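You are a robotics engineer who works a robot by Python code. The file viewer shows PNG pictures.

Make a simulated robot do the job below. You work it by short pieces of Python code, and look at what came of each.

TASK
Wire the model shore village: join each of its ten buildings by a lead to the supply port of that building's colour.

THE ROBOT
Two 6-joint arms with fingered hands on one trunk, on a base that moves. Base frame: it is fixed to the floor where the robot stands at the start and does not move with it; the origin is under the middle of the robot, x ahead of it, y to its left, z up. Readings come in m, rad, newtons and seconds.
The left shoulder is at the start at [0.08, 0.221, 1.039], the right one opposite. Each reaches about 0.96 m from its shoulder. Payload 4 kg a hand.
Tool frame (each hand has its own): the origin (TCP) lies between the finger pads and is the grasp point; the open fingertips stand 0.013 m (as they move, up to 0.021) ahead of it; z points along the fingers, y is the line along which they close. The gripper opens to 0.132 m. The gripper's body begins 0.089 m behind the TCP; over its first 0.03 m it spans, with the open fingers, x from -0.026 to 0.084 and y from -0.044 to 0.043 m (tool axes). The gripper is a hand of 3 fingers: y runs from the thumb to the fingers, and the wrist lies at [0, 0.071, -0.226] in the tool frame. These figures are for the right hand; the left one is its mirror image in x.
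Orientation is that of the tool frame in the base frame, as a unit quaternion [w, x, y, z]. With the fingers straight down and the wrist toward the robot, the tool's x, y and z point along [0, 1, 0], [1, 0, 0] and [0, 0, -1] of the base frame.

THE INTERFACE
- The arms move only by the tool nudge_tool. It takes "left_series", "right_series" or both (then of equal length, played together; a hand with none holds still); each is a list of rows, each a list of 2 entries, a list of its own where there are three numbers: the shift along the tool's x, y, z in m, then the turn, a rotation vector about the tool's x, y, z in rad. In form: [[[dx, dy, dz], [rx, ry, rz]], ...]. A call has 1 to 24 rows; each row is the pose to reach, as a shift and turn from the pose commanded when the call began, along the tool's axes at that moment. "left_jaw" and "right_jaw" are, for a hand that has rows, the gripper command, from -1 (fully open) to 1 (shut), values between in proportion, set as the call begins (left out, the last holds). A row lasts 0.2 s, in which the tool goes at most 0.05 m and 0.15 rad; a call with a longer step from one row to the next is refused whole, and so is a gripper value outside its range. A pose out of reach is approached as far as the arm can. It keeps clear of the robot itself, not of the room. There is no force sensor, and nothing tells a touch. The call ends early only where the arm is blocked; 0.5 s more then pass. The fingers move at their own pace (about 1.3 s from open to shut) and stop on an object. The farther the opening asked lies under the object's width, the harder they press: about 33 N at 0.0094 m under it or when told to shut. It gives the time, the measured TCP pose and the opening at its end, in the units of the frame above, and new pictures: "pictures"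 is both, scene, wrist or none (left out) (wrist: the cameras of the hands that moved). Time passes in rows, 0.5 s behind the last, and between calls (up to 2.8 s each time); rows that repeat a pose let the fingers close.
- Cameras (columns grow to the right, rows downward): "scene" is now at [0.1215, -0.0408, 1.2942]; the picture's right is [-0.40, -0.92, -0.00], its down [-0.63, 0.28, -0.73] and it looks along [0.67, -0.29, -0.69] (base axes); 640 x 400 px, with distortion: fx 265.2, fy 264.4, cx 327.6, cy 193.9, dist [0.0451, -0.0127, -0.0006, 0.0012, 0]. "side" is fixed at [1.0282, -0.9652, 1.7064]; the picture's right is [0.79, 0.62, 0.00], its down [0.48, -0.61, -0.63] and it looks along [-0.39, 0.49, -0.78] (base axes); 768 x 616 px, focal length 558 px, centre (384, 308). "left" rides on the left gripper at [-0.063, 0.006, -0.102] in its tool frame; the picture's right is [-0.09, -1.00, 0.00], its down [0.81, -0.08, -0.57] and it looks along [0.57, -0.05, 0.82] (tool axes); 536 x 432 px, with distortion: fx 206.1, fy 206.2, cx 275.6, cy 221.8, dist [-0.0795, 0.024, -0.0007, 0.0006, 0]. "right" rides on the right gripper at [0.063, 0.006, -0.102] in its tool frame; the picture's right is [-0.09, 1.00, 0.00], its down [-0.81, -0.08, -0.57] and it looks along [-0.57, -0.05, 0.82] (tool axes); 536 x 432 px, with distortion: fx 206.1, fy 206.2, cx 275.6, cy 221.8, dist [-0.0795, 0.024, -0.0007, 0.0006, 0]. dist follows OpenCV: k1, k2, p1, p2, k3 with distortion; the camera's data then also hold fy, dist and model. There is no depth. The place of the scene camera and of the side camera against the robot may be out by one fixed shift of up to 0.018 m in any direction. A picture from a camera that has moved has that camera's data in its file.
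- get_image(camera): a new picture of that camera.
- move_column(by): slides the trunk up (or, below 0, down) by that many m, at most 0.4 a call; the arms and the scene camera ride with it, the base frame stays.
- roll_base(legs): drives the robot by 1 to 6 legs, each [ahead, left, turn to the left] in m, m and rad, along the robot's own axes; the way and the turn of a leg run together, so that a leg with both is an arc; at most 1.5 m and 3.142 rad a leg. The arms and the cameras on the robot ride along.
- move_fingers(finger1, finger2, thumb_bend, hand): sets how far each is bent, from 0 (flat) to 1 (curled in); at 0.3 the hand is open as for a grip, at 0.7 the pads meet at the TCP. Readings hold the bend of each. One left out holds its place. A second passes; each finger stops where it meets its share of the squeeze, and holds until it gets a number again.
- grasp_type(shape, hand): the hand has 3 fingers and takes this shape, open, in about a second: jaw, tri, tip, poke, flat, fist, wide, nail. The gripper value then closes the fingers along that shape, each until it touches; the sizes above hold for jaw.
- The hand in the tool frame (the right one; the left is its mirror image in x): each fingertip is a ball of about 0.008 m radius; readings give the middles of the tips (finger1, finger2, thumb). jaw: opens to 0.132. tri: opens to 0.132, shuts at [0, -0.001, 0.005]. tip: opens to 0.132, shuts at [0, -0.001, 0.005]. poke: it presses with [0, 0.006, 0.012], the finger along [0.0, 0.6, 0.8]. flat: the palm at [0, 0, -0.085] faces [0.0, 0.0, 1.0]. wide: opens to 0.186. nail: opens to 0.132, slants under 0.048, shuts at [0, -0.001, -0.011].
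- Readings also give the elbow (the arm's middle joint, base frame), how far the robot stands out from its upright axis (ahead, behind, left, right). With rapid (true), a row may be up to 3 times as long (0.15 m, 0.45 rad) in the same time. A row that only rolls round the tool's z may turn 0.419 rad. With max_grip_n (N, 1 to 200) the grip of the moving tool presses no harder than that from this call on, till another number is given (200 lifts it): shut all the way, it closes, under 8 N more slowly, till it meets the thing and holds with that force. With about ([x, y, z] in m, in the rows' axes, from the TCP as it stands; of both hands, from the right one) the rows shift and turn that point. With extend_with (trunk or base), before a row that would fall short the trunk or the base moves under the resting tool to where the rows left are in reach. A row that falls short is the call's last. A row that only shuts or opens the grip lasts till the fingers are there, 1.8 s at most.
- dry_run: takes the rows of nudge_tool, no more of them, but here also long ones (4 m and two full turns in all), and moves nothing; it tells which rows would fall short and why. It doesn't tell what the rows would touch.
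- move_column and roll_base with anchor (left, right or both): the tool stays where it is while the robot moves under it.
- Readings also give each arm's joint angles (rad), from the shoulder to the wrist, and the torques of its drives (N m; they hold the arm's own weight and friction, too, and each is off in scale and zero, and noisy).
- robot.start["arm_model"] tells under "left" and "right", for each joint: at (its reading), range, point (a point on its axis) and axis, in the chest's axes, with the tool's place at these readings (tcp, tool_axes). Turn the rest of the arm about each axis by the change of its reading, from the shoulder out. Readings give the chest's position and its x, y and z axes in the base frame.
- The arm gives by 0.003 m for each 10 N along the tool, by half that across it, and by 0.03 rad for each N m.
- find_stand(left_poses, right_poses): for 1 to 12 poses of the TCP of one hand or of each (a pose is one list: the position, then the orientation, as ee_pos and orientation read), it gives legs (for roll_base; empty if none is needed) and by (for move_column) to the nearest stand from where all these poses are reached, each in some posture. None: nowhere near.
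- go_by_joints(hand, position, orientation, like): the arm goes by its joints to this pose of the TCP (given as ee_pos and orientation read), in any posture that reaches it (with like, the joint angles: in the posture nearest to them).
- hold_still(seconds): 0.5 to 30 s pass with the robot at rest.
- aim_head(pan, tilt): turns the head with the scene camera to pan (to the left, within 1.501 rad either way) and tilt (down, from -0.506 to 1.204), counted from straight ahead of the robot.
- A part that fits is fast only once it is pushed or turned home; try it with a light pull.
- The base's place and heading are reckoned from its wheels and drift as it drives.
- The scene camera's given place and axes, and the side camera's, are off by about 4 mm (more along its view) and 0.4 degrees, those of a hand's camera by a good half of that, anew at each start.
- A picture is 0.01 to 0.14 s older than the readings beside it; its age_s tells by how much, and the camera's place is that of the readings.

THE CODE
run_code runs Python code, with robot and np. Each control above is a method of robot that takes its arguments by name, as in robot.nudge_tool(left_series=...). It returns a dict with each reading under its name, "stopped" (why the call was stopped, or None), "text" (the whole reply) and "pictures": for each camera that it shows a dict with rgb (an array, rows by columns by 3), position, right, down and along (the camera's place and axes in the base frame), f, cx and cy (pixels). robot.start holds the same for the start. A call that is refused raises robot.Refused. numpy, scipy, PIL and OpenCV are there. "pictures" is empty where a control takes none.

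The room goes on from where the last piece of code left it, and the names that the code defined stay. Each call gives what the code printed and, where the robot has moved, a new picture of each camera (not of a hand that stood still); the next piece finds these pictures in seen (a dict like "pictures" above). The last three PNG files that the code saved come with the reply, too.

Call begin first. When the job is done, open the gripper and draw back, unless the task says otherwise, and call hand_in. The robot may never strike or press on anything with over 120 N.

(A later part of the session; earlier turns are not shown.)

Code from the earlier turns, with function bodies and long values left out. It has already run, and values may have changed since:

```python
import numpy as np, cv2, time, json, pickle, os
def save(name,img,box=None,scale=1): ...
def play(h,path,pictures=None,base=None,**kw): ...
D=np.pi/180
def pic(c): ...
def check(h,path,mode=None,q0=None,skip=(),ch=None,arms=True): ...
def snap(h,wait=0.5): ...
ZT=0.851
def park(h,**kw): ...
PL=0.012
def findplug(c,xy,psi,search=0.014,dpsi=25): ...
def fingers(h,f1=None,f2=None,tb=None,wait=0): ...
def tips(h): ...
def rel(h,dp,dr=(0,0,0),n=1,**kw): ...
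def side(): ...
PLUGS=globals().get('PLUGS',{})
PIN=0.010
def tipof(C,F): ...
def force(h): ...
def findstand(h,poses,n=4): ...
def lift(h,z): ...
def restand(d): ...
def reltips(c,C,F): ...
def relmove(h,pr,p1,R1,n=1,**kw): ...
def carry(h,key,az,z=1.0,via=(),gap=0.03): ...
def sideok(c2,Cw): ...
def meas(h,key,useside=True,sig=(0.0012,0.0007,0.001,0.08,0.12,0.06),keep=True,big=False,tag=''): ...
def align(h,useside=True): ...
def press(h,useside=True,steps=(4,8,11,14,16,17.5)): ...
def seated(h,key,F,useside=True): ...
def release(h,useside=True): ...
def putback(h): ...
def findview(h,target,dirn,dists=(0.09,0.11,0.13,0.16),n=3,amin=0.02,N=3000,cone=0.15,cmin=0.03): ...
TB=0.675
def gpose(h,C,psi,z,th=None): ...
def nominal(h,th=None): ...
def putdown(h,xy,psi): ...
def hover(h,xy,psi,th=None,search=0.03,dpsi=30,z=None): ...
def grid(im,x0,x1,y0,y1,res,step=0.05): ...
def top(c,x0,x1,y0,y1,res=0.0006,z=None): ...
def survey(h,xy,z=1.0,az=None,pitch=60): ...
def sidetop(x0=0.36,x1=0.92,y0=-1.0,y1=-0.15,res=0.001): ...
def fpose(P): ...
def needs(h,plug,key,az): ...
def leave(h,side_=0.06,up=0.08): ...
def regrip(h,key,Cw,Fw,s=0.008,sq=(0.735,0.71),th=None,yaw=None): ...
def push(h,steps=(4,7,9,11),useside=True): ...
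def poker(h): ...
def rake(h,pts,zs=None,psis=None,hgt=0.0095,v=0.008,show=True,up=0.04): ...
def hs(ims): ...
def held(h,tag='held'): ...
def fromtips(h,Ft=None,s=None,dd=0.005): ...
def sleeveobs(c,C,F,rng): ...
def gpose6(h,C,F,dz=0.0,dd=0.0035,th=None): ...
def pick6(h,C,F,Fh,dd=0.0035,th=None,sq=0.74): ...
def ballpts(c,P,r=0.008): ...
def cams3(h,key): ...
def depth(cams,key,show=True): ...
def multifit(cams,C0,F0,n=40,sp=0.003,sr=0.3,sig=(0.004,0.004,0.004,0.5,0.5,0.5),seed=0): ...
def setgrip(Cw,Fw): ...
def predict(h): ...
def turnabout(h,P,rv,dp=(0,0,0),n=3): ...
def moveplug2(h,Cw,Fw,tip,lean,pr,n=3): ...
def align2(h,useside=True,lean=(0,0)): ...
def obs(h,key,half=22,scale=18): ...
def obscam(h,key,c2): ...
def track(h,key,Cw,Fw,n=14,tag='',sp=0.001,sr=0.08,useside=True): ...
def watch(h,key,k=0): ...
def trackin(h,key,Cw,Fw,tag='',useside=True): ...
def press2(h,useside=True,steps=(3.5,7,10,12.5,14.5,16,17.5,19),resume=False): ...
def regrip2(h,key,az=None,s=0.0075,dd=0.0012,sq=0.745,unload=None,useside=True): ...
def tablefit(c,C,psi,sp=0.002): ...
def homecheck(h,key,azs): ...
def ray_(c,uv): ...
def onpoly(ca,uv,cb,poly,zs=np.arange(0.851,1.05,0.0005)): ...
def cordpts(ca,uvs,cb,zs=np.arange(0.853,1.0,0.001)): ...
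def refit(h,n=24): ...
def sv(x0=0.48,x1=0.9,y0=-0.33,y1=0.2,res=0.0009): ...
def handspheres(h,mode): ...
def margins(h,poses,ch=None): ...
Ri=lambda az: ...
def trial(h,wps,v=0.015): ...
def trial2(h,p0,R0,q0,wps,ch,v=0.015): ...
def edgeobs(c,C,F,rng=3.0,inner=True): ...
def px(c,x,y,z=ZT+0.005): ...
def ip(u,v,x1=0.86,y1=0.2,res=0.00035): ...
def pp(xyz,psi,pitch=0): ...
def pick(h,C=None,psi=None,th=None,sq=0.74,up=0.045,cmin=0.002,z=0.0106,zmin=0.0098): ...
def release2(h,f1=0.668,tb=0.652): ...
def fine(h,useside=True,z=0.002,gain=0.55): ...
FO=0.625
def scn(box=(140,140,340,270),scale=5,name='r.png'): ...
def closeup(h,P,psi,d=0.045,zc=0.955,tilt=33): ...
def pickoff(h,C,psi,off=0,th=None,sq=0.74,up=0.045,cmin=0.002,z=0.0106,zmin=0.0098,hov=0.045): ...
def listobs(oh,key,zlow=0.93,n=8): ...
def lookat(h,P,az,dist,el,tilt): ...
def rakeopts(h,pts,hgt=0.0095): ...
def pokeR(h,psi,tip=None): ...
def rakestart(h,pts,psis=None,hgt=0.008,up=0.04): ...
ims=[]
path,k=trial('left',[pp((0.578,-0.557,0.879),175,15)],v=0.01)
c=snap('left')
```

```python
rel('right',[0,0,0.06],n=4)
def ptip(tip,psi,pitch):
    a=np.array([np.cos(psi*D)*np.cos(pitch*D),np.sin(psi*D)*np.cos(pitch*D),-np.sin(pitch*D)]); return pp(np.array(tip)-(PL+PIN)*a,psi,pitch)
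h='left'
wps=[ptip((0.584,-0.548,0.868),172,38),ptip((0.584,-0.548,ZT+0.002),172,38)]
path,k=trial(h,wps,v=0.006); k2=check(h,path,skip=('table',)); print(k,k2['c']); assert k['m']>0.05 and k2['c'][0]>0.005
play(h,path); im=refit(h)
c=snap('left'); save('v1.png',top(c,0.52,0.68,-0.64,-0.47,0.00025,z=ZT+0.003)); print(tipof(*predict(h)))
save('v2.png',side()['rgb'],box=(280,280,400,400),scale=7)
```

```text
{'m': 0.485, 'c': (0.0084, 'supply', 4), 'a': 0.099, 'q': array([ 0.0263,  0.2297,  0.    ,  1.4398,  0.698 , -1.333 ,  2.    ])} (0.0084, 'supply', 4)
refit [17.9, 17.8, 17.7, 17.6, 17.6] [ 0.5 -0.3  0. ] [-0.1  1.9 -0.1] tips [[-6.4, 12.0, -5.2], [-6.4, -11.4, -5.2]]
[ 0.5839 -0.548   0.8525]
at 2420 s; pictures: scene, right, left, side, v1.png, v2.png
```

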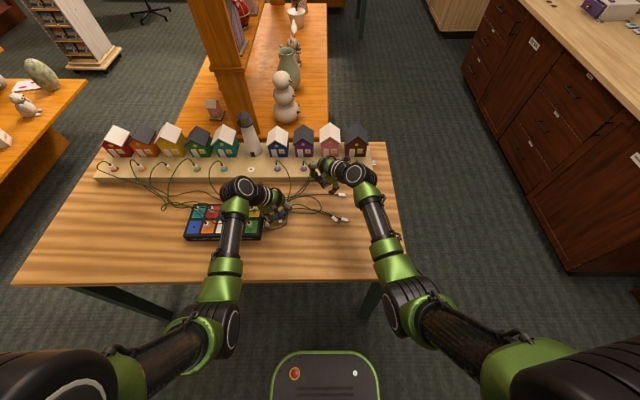

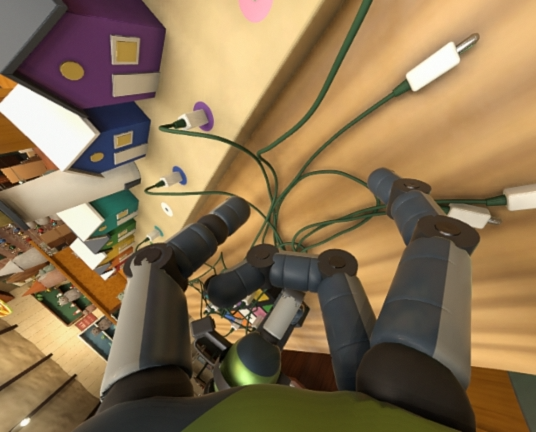

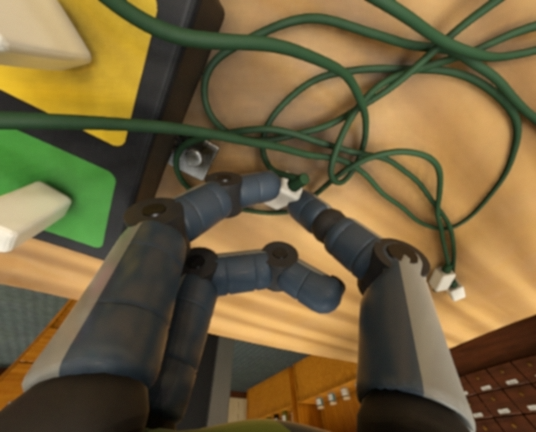

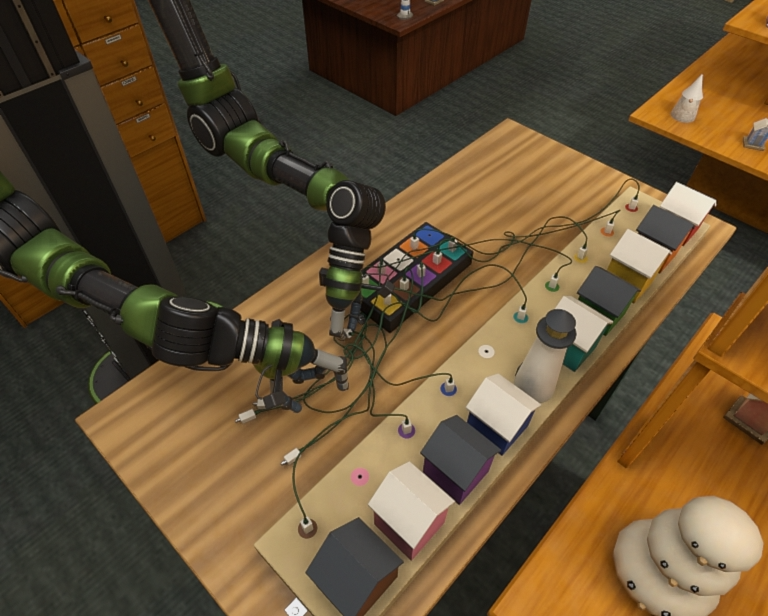

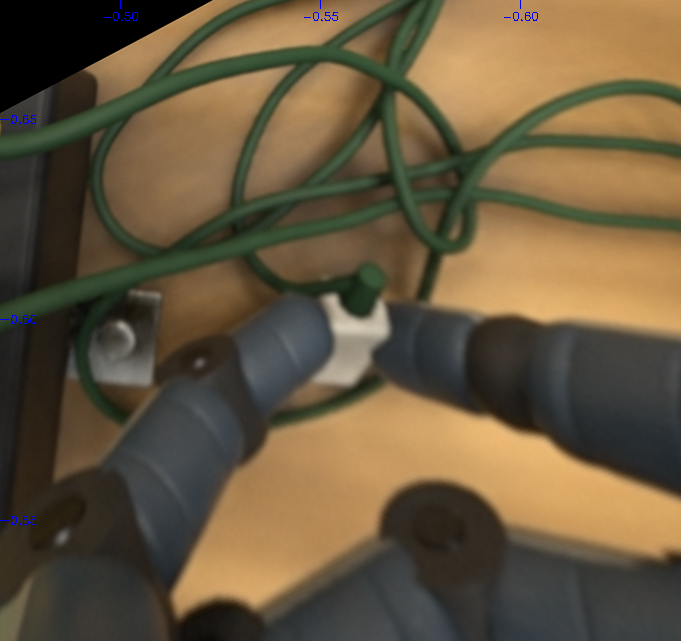

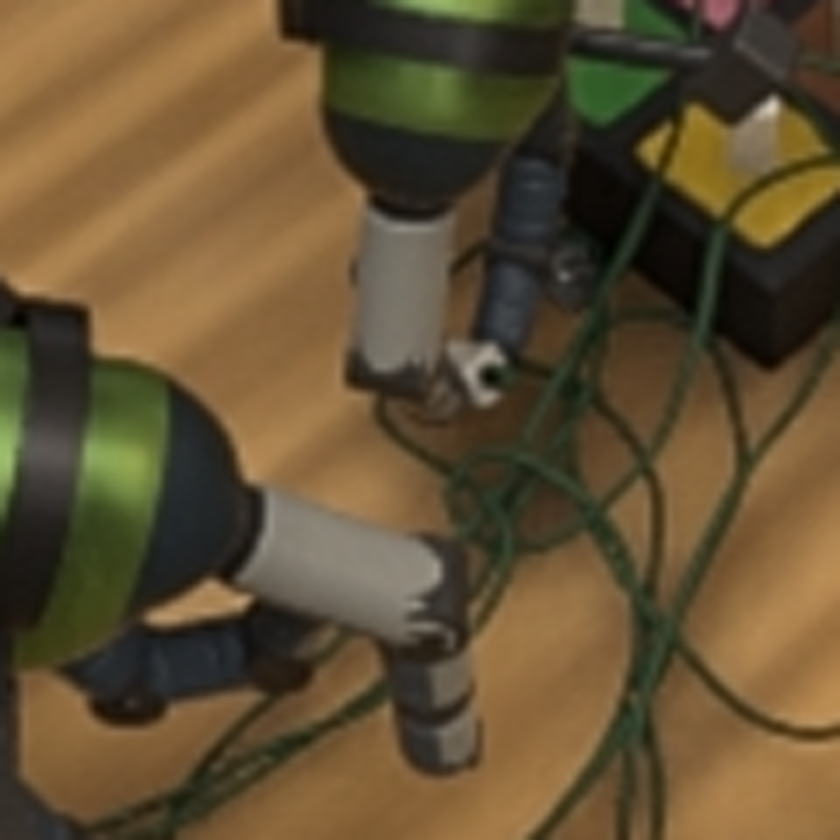

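```python
wps=[ptip((0.558,-0.548,ZT+0.002),172,38),ptip((0.556,-0.548,ZT+0.0033),172,14)]
path,k=trial(h,wps,v=0.004); k2=check(h,path,skip=('table',)); print(k,k2['c']); assert k['m']>0.05 and k2['c'][0]>0.004
play(h,path)
c=snap('left'); save('v1.png',top(c,0.50,0.66,-0.64,-0.47,0.00025,z=ZT+0.003)); print(tipof(*predict(h)))
save('v2.png',robot.get_image(camera='scene')['pictures']['scene']['rgb'],box=(240,180,330,250),scale=10)
```

```text
{'m': 0.454, 'c': (0.0071, 'supply', 4), 'a': 0.103, 'q': array([ 0.0253,  0.4501,  0.    ,  1.0874,  0.688 , -1.5529,  2.1601])} (0.0071, 'supply', 4)
[ 0.5563 -0.547   0.8548]
at 2423 s; pictures: scene, left, side, v1.png, v2.png
```

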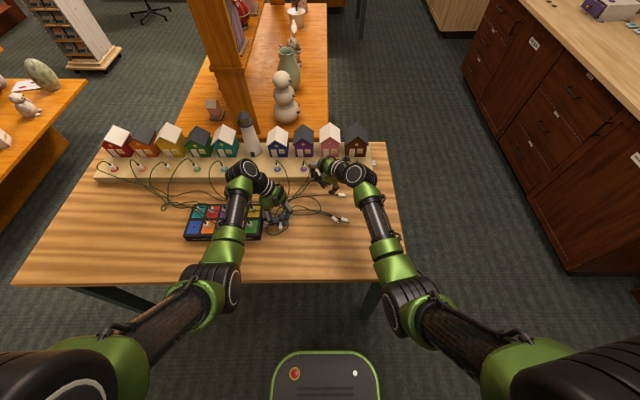

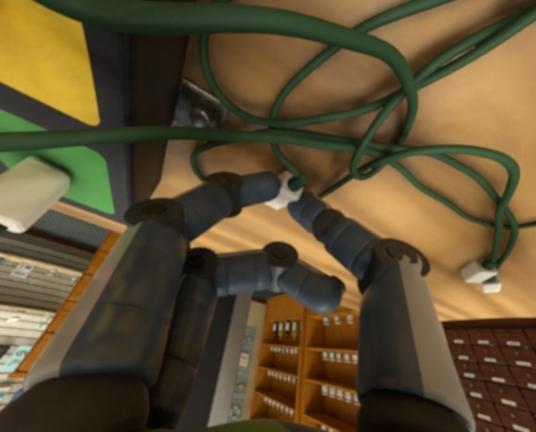

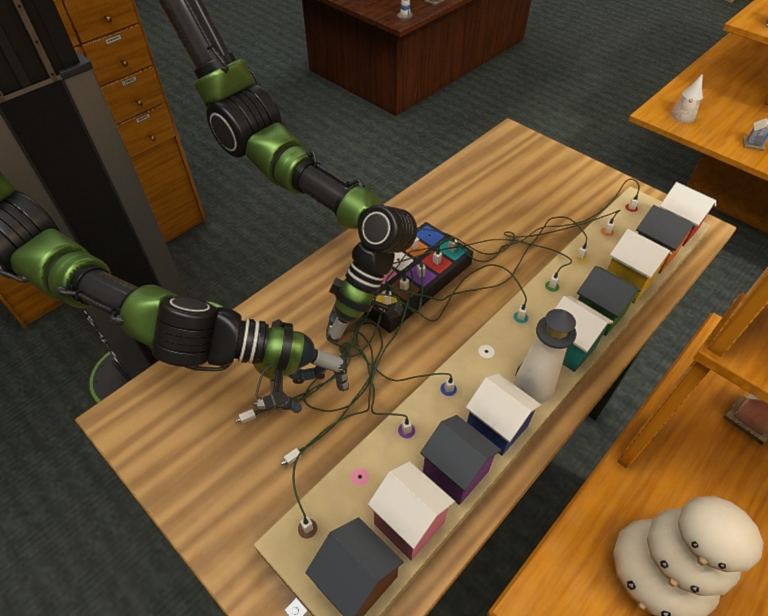

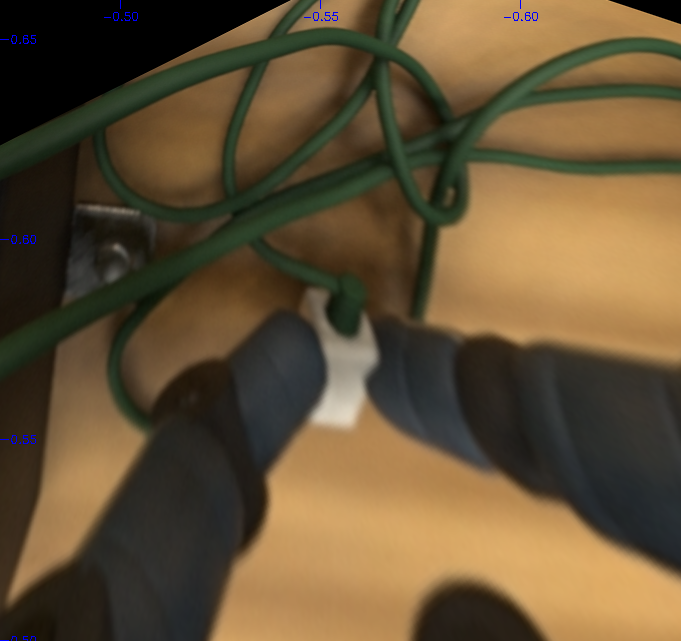

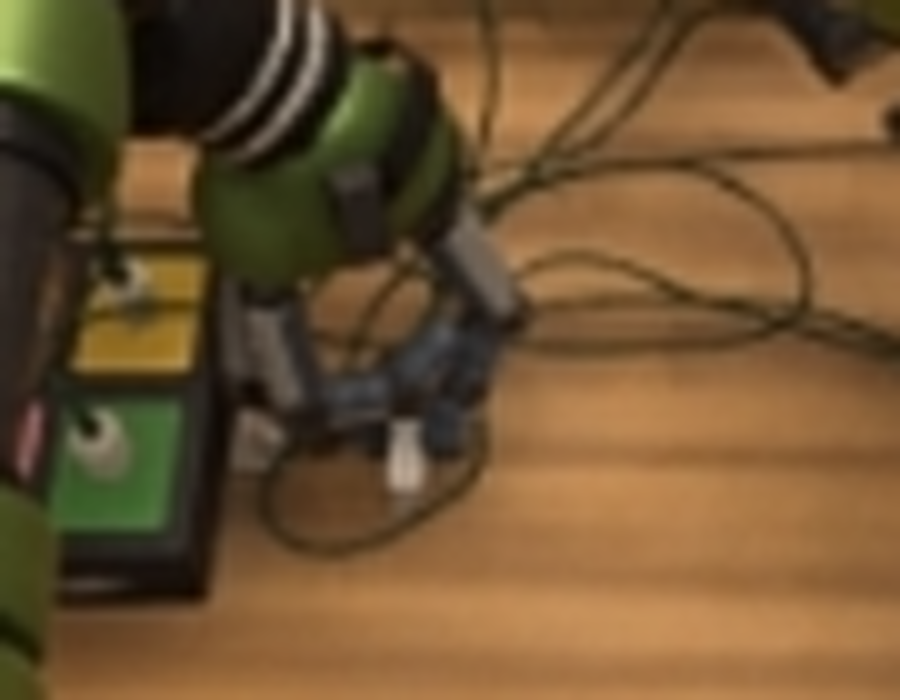

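```python
fingers(h,0.675,None,0.655); rel(h,[0,-0.004,0.06],n=6); park(h)
c=survey('right',(0.52,-0.60),0.985,az=0,pitch=58)
save('v1.png',top(c,0.50,0.74,-0.82,-0.47,0.0003))
c3=lookat('right',(0.60,-0.56,0.86),25,0.19,30,5)
if c3: save('v2.png',c3['rgb'],box=(100,60,460,270),scale=4)
```

```text
no 25 [(0.654, (-0.007, 'table', 27)), (0.648, (-0.007, 'table', 27))]
at 2433 s; pictures: scene, right, left, side, v1.png
```

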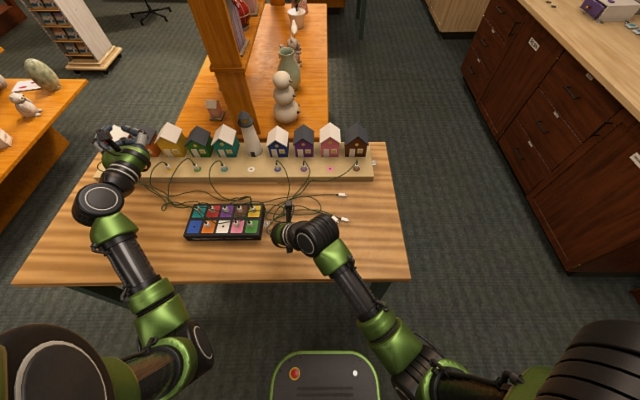

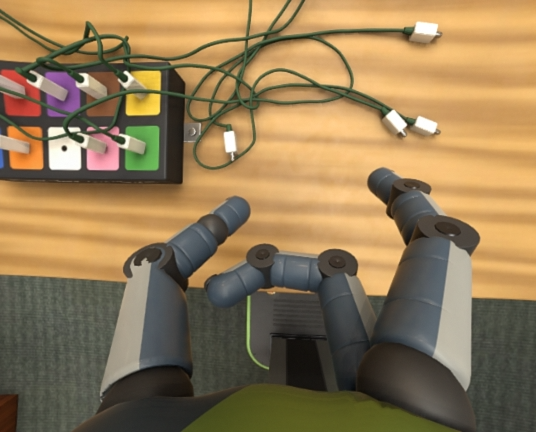

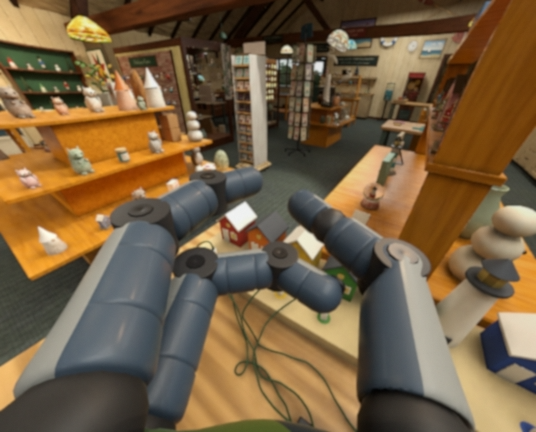

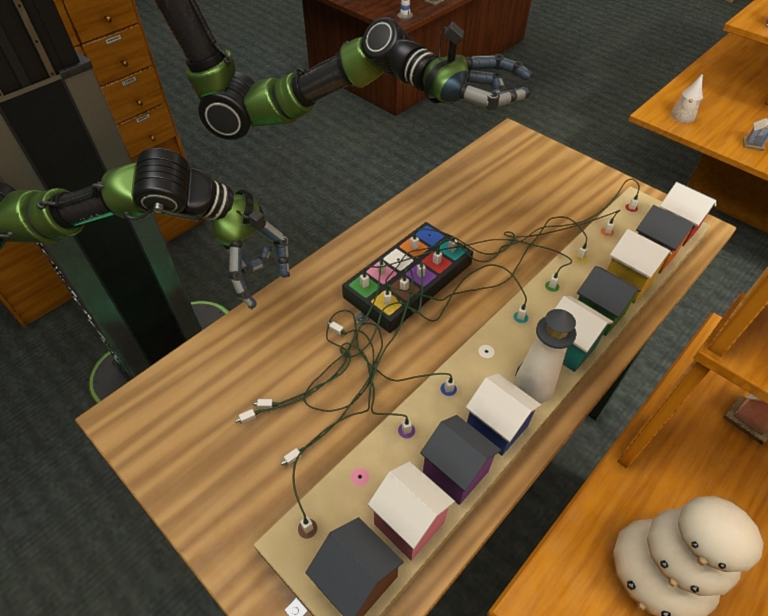

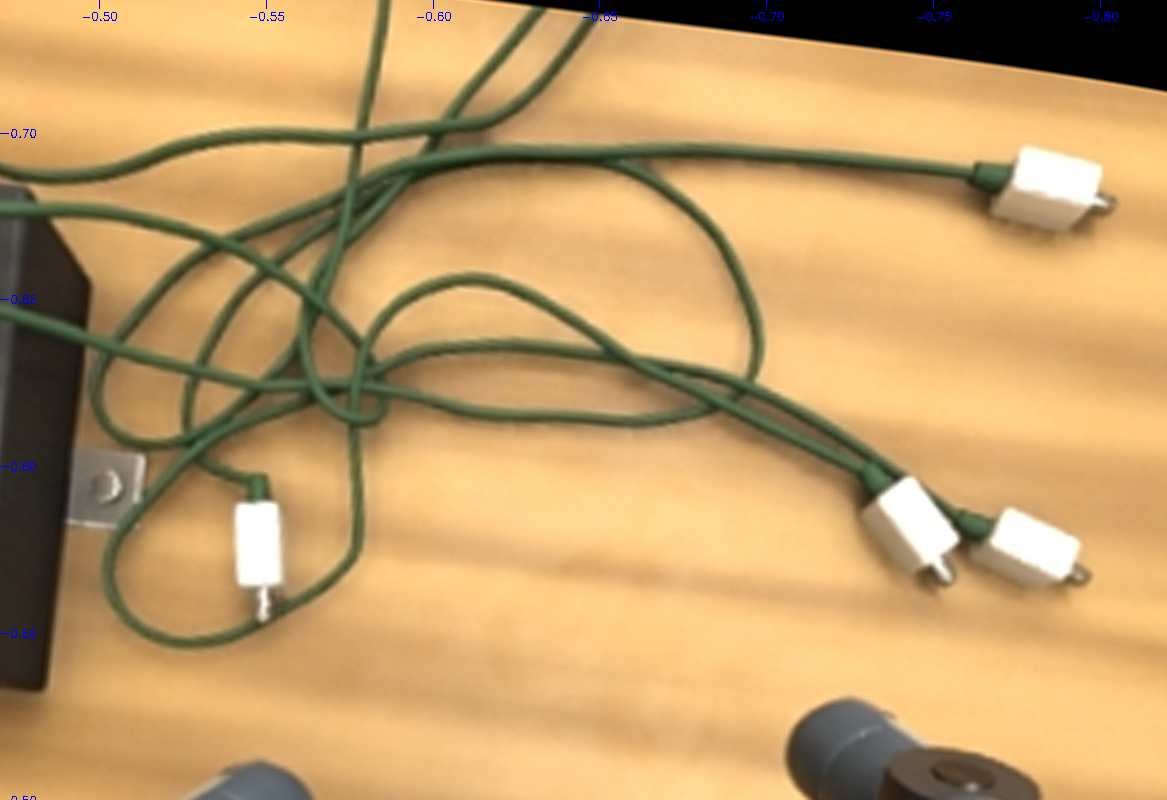

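```python
PLUGS['Ab']=findplug(c,(0.576,-0.548),180*D,0.008,15)[:2]
c=survey('right',(0.53,-0.76),0.96,az=0,pitch=58)
save('v1.png',top(c,0.50,0.72,-0.86,-0.64,0.0003))
PLUGS['Ba']=findplug(c,(0.577,-0.777),-115*D,0.008,15)[:2]; PLUGS['Bb']=findplug(c,(0.585,-0.742),-140*D,0.008,20)[:2]
for n in ('Ba','Bb'):
    print(n,PLUGS[n][0],PLUGS[n][1]/D)
    for off in (-10,0,10): print(off,margins('left',[gpose('left',PLUGS[n][0],PLUGS[n][1]+off*D,z) for z in (0.0107,0.045)]))
```

```text
Ba [ 0.5753 -0.7785  0.857 ] -114.70960134654116
-10 [0.17, 0.23]
0 [0.44, 0.48]
10 [0.72, 0.74]
Bb [ 0.5828 -0.7438  0.857 ] -142.61424776726798
-10 [0.24, 0.12]
0 [0.01, -0.07]
10 [-0.08, -0.0]
at 2435 s; pictures: scene, right, side, v1.png
```

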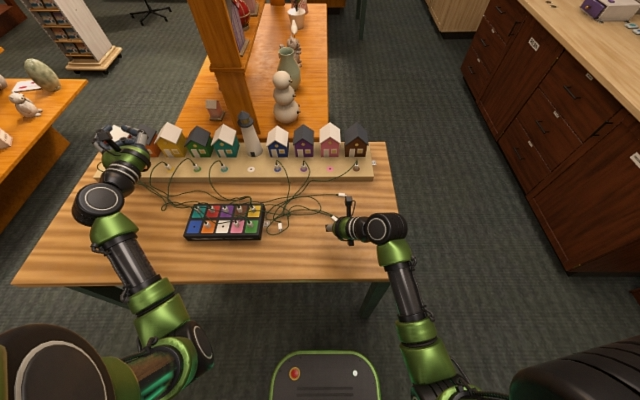

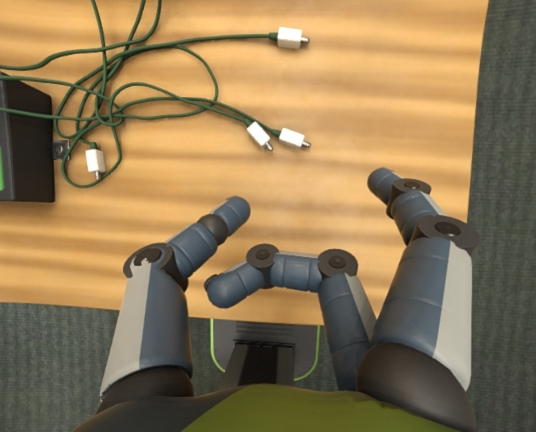

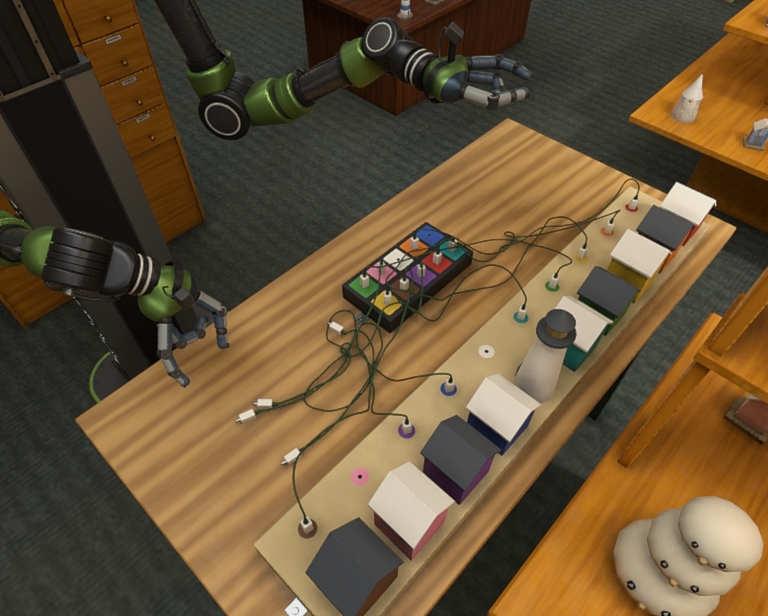

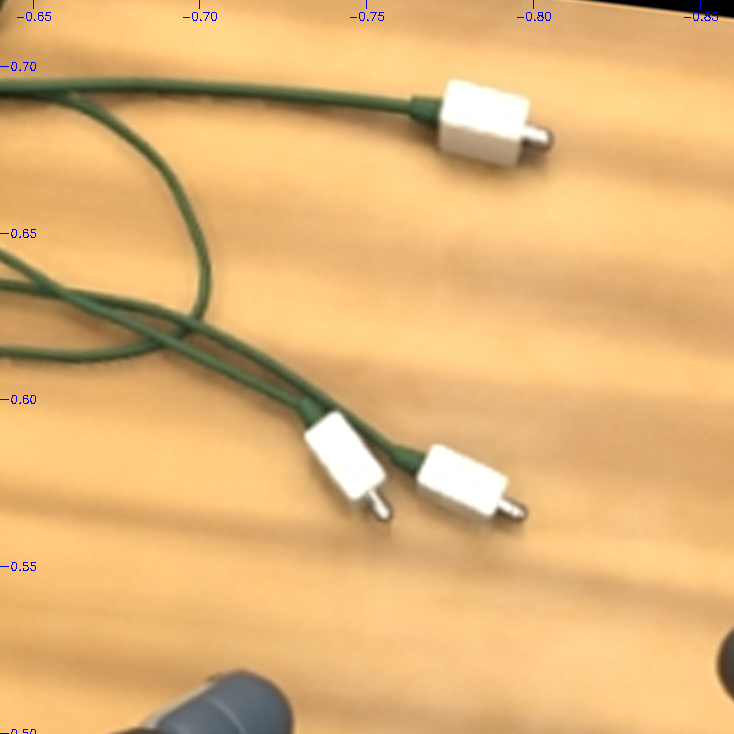

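```python
fingers('right',FO,None,TB); park('right'); h='left'
pickoff(h,*PLUGS['Ba'],off=9,up=0.03)
```

```text
plug [ 0.5762 -0.7785  0.8571] -116.07858939837188 125.2695541381836
tips [[-0.4, 20.9, -5.1], [-5.5, -16.3, -4.8]] sc 30 hz 11.2 err 0.5 0.0 0.4 [0.62, 1.0, 0.68]
bend [0.71, 1.0, 0.7]
refit [20.0, 20.0, 19.8, 19.7, 19.6] [ 1.3 -0.4  0.5] [-0.5  1.9  3.6] tips [[-6.3, 13.1, -5.6], [-7.8, -11.4, -5.9]]
gap 24.6
at 2459 s; pictures: scene, right, left, side, p.png
```

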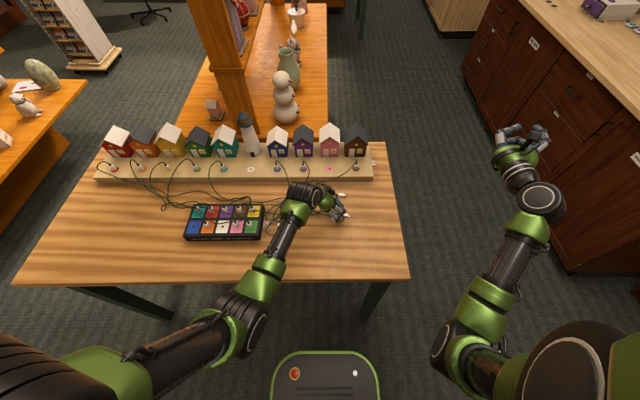

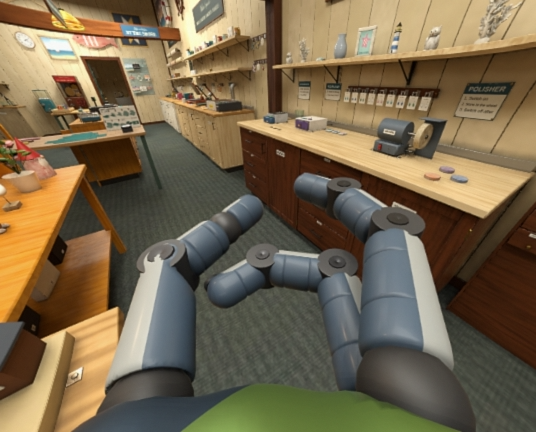

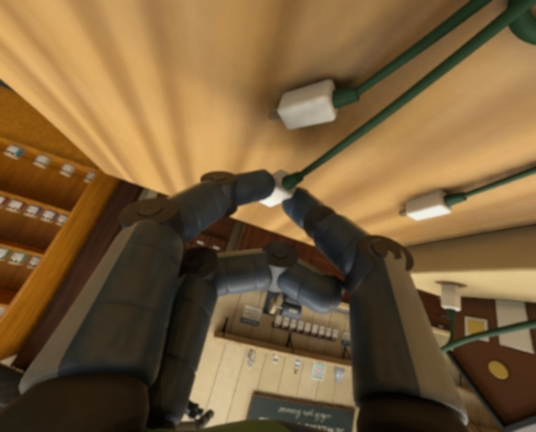

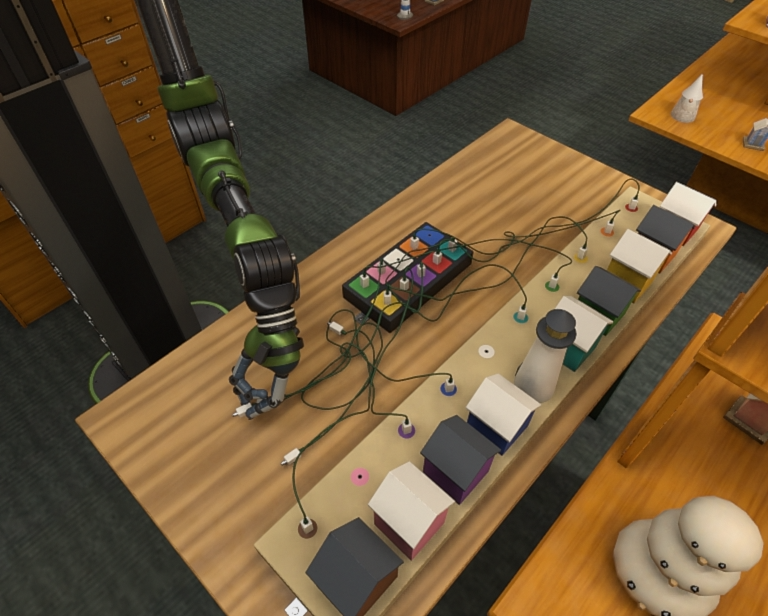

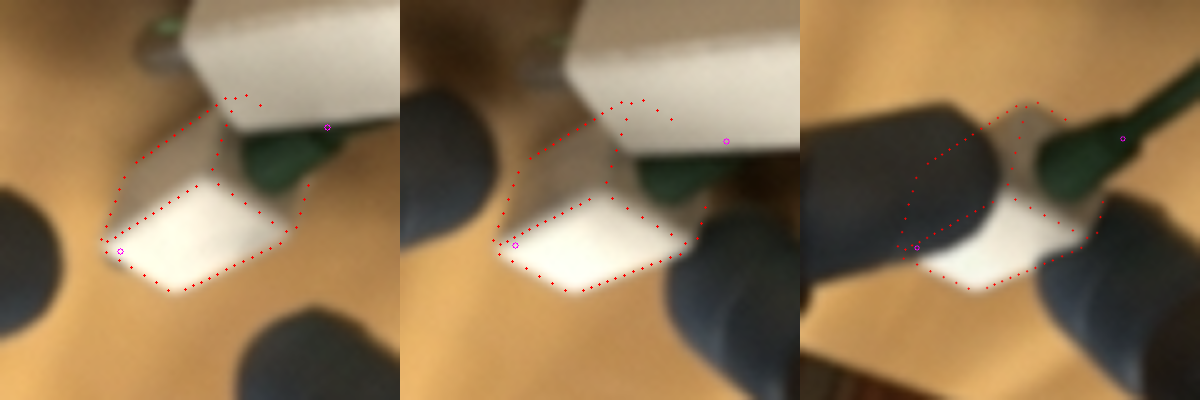

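```python
K=np.array([0.62,-0.578,0.865])
def bp(r,el,pitch,psi=-97):
    d=np.array([np.cos(psi*D)*np.cos(el*D),np.sin(psi*D)*np.cos(el*D),np.sin(el*D)]); return pp(K+r*d,psi,pitch)
for pt in (0,-20,-40):
    wps=[bp(0.2,25,pt/2),bp(0.2,45,pt),bp(0.2,62,pt),bp(0.32,62,pt),bp(0.46,58,pt)]
    path,k=trial(h,wps,v=0.02); print(pt,k['m'],k['c'],k['a'],margins(h,wps))
```

```text
0 0.206 (0.0474, 'table', 14) 0.264 [0.94, 0.78, 0.68, 0.41, 0.21]
-20 0.384 (0.0471, 'table', 14) 0.296 [0.96, 0.84, 0.75, 0.6, 0.38]
-40 0.592 (0.0436, 'table', 14) 0.298 [0.98, 0.78, 0.77, 0.67, 0.59]
at 2459 s; pictures: none, as the robot has not moved
```

```python
path,k=trial(h,[bp(0.2,25,-15),bp(0.2,45,-35),bp(0.2,60,-35)],v=0.015); play(h,path)
c3=lookat('right',(0.60,-0.56,0.87),15,0.24,28,8)
ims=[]
def look(): 
    c=pic('right'); ims.append(cv2.resize(c['rgb'][20:240,130:420],None,fx=2,fy=2,interpolation=cv2.INTER_CUBIC))
look()
for r_ in (0.225,0.25):
    path,k=trial(h,[bp(r_,60,-35)],v=0.006); assert k['a']>0.02; play(h,path); look()
save('v1.png',np.hstack(ims)); im=refit(h)
```

```text
[ 0.483 -0.585  0.905]
refit [14.4, 14.2, 14.2, 14.2, 14.1] [ 1.1 -0.1  0.2] [-0.4 -0.2  1.3] tips [[-6.9, 12.6, -5.1], [-7.4, -12.0, -5.3]]
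at 2472 s; pictures: scene, right, left, side, v1.png
```

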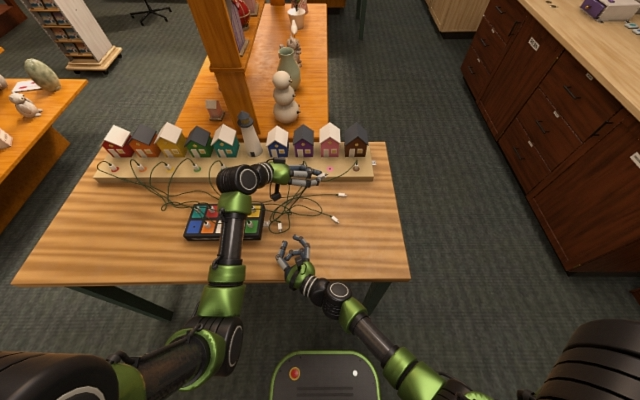

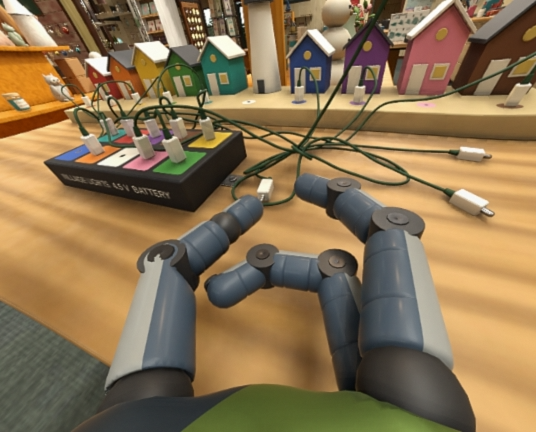

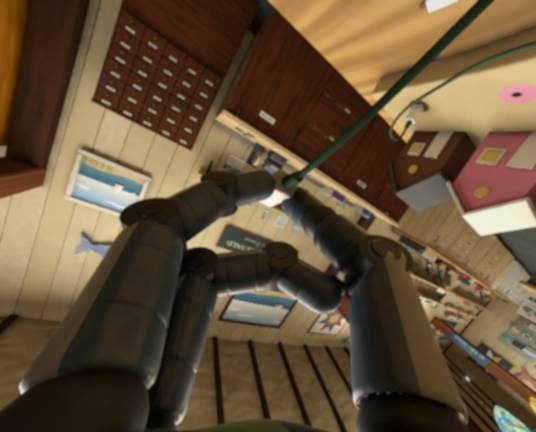

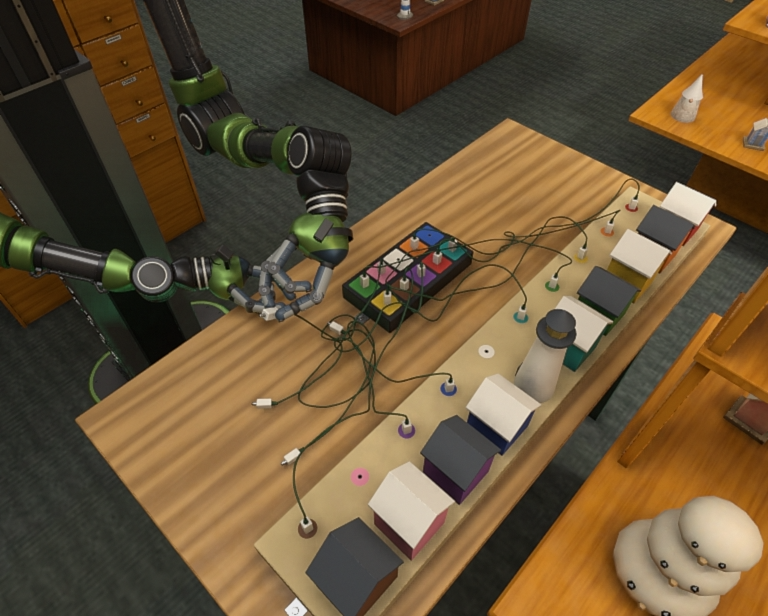

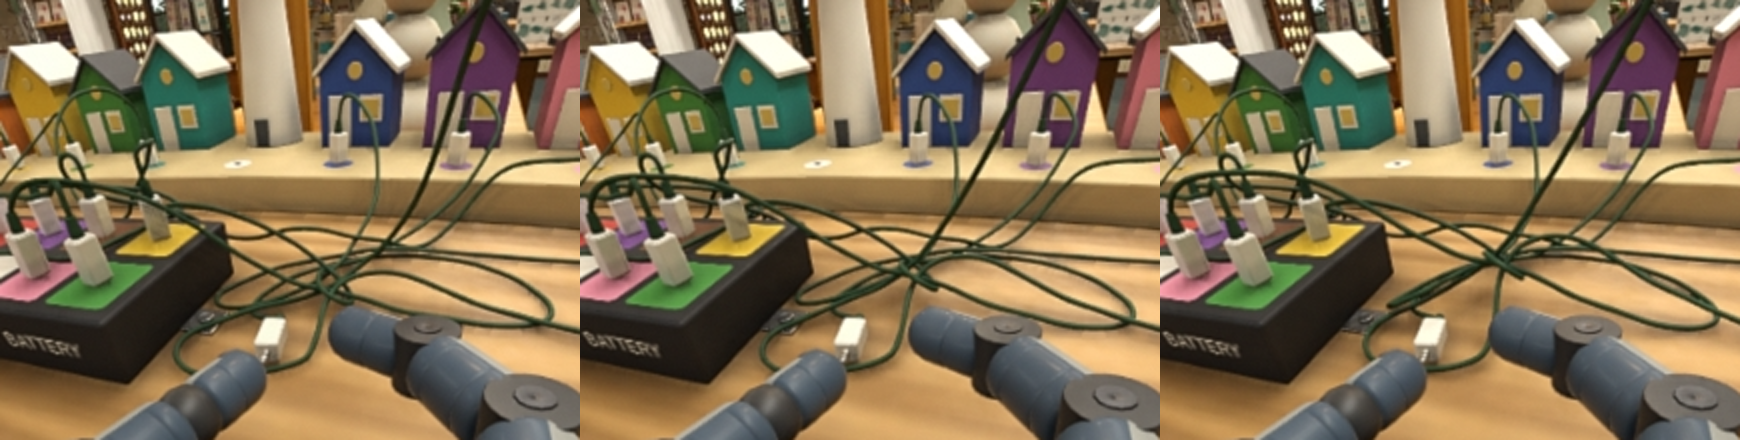

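```python
fingers('right',0.4,None,0.45,wait=0.6)
ims=[]
def look(): 
    c=pic('right'); ims.append(cv2.resize(c['rgb'][70:230,190:400],None,fx=3,fy=3,interpolation=cv2.INTER_CUBIC))
for r_ in (0.275,0.30,0.325):
    path,k=trial(h,[bp(r_,60,-35)],v=0.006); assert k['a']>0.02; play(h,path); look()
save('v1.png',np.hstack(ims)); im=refit(h)
```

```text
refit [15.0, 13.5, 13.3, 13.3, 12.9] [-1.2  0.   0. ] [-3.9  5.1  8.6] tips [[-2.5, 13.1, -4.5], [-6.1, -11.1, -6.3]]
at 2479 s; pictures: scene, right, left, side, v1.png
```

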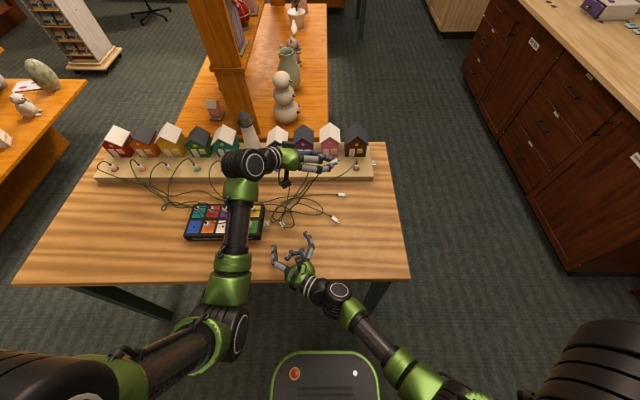

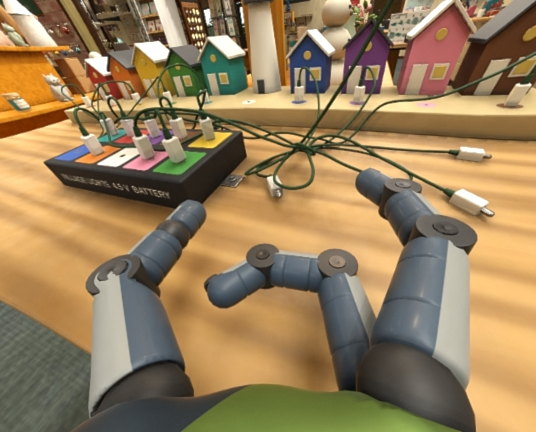

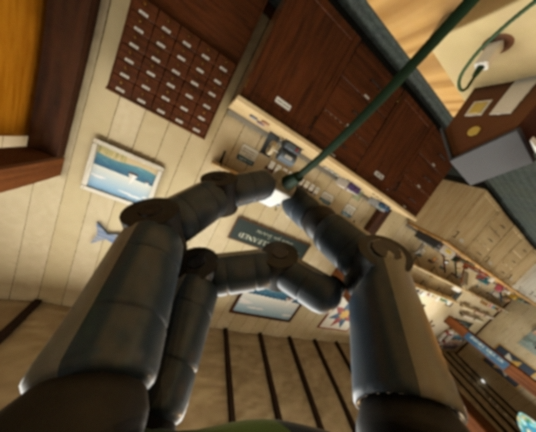

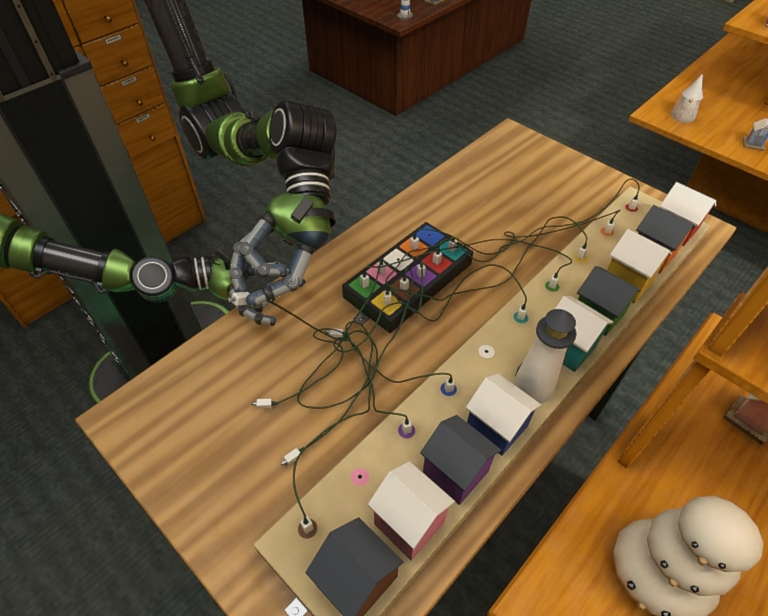

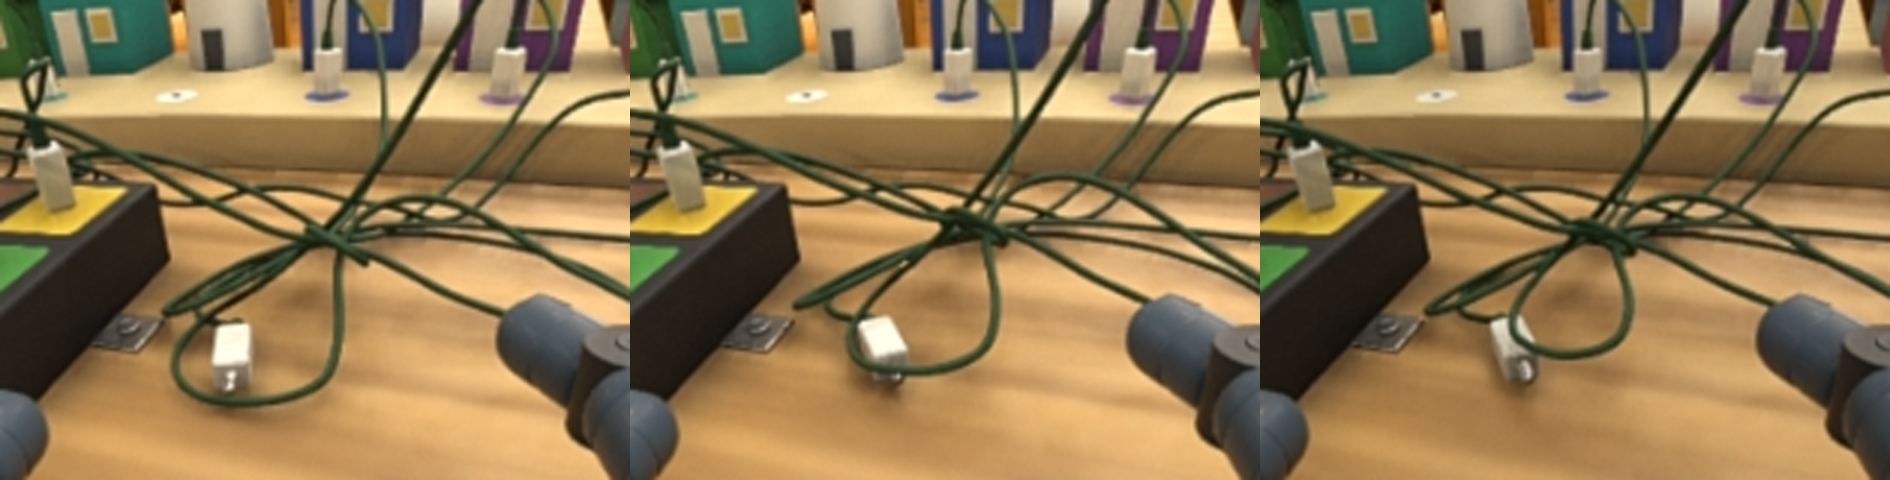

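```python
ims=[]; ims2=[]
for r_ in (0.35,0.375,0.40):
    path,k=trial(h,[bp(r_,59,-40)],v=0.006); assert k['a']>0.02; play(h,path); look(); ims2.append(cv2.resize(pic(h)['rgb'][150:240,235:340],(630,540),interpolation=cv2.INTER_CUBIC))
save('v1.png',np.vstack([np.hstack(ims),np.hstack(ims2)])); tp=tips(h); print(np.linalg.norm(tp[0]-tp[2]))
```

```text
0.02455056007507772
at 2484 s; pictures: scene, left, side, v1.png
```

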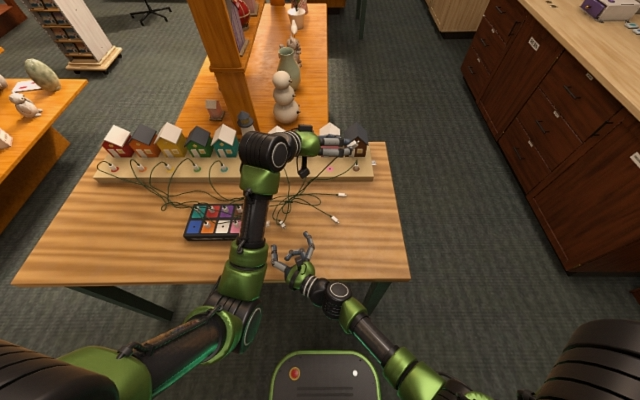

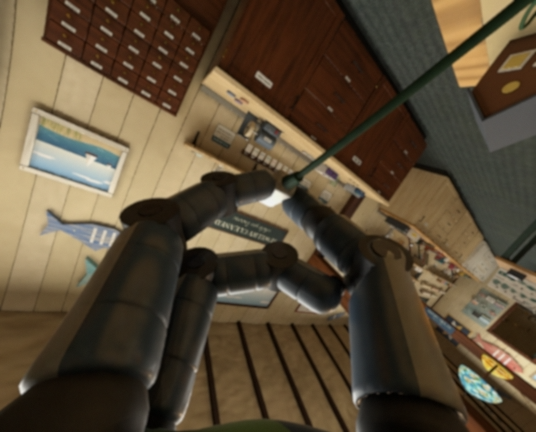

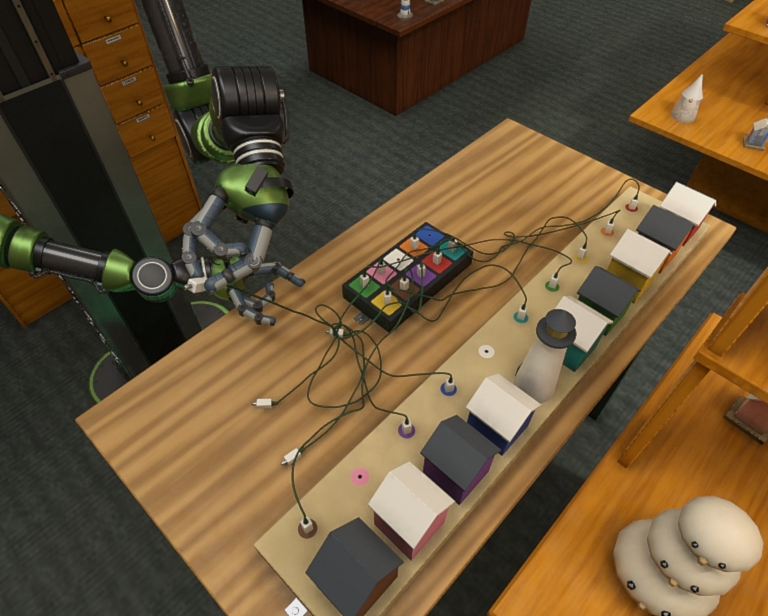

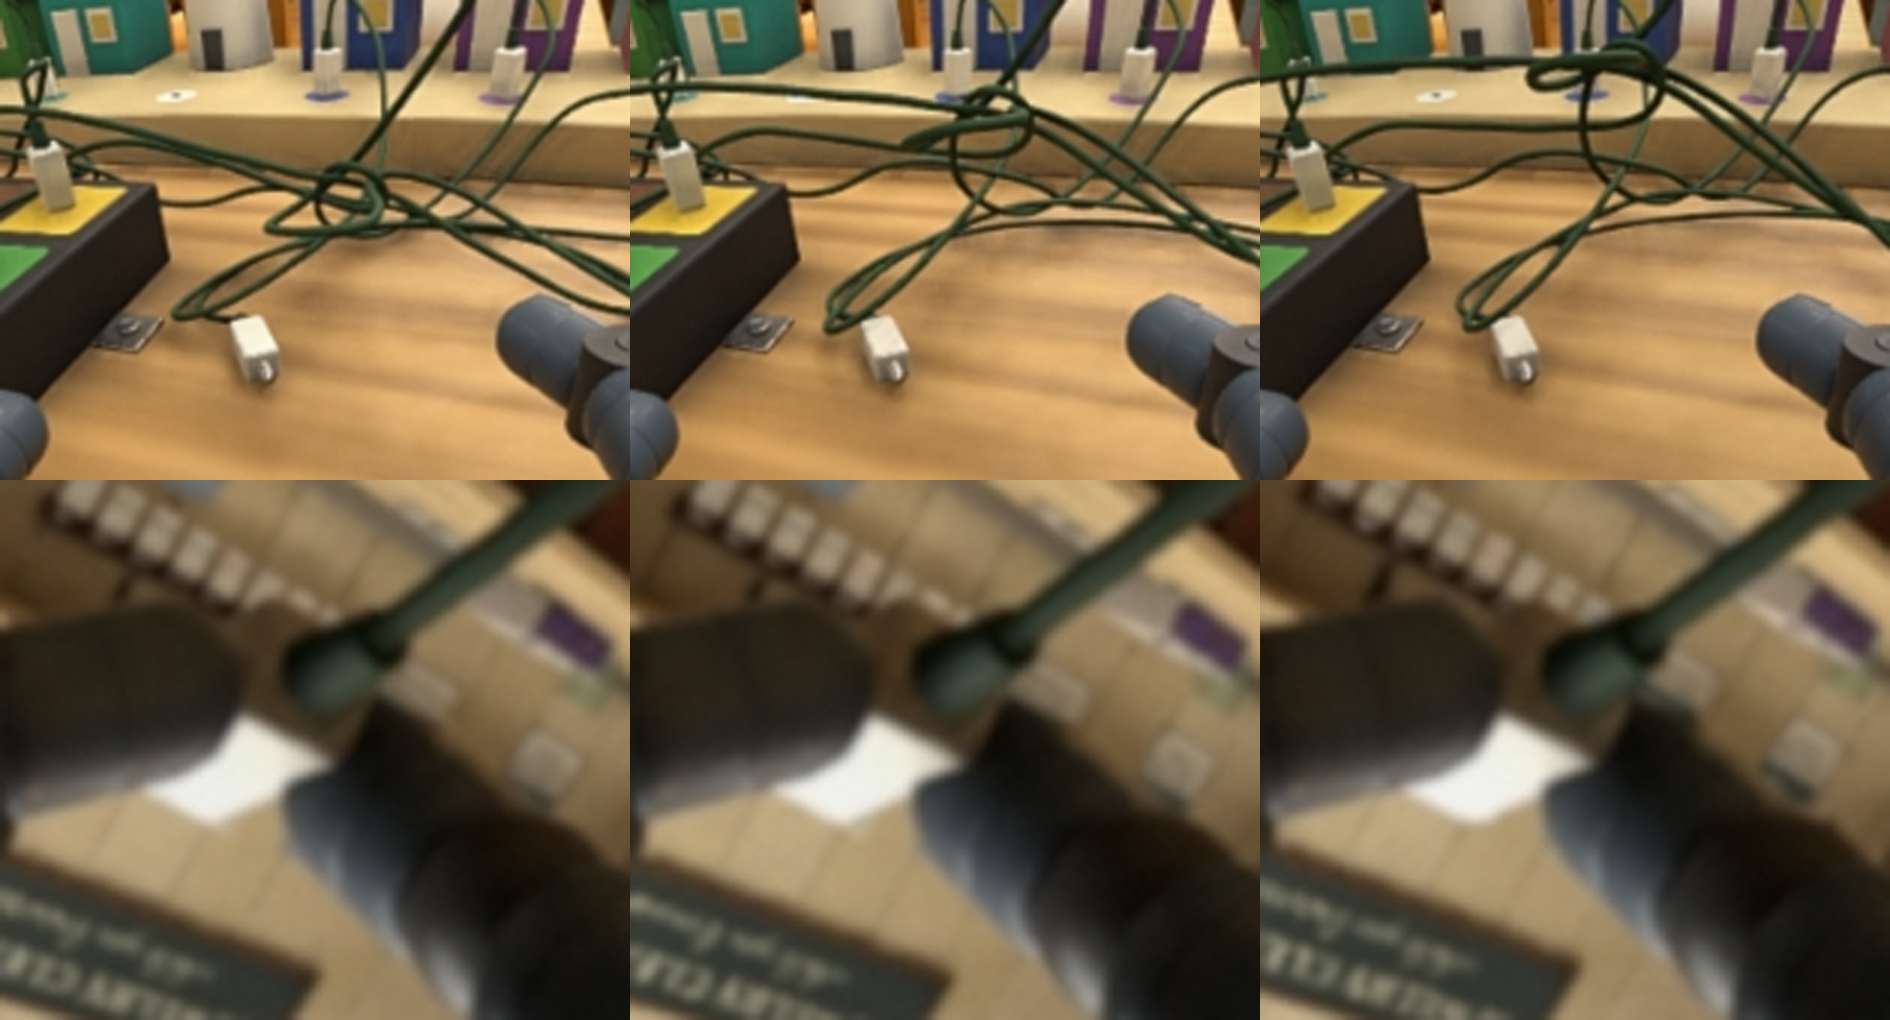

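```python
c=snap('right'); save('v1.png',c['rgb'],box=(100,40,500,240),scale=4)
save('v2.png',side()['rgb'],box=(240,270,440,470),scale=5)
save('v3.png',robot.get_image(camera='scene')['pictures']['scene']['rgb'],box=(240,155,360,245),scale=9)
```

```text
at 2484 s; pictures: scene, side, v1.png, v2.png, v3.png
```

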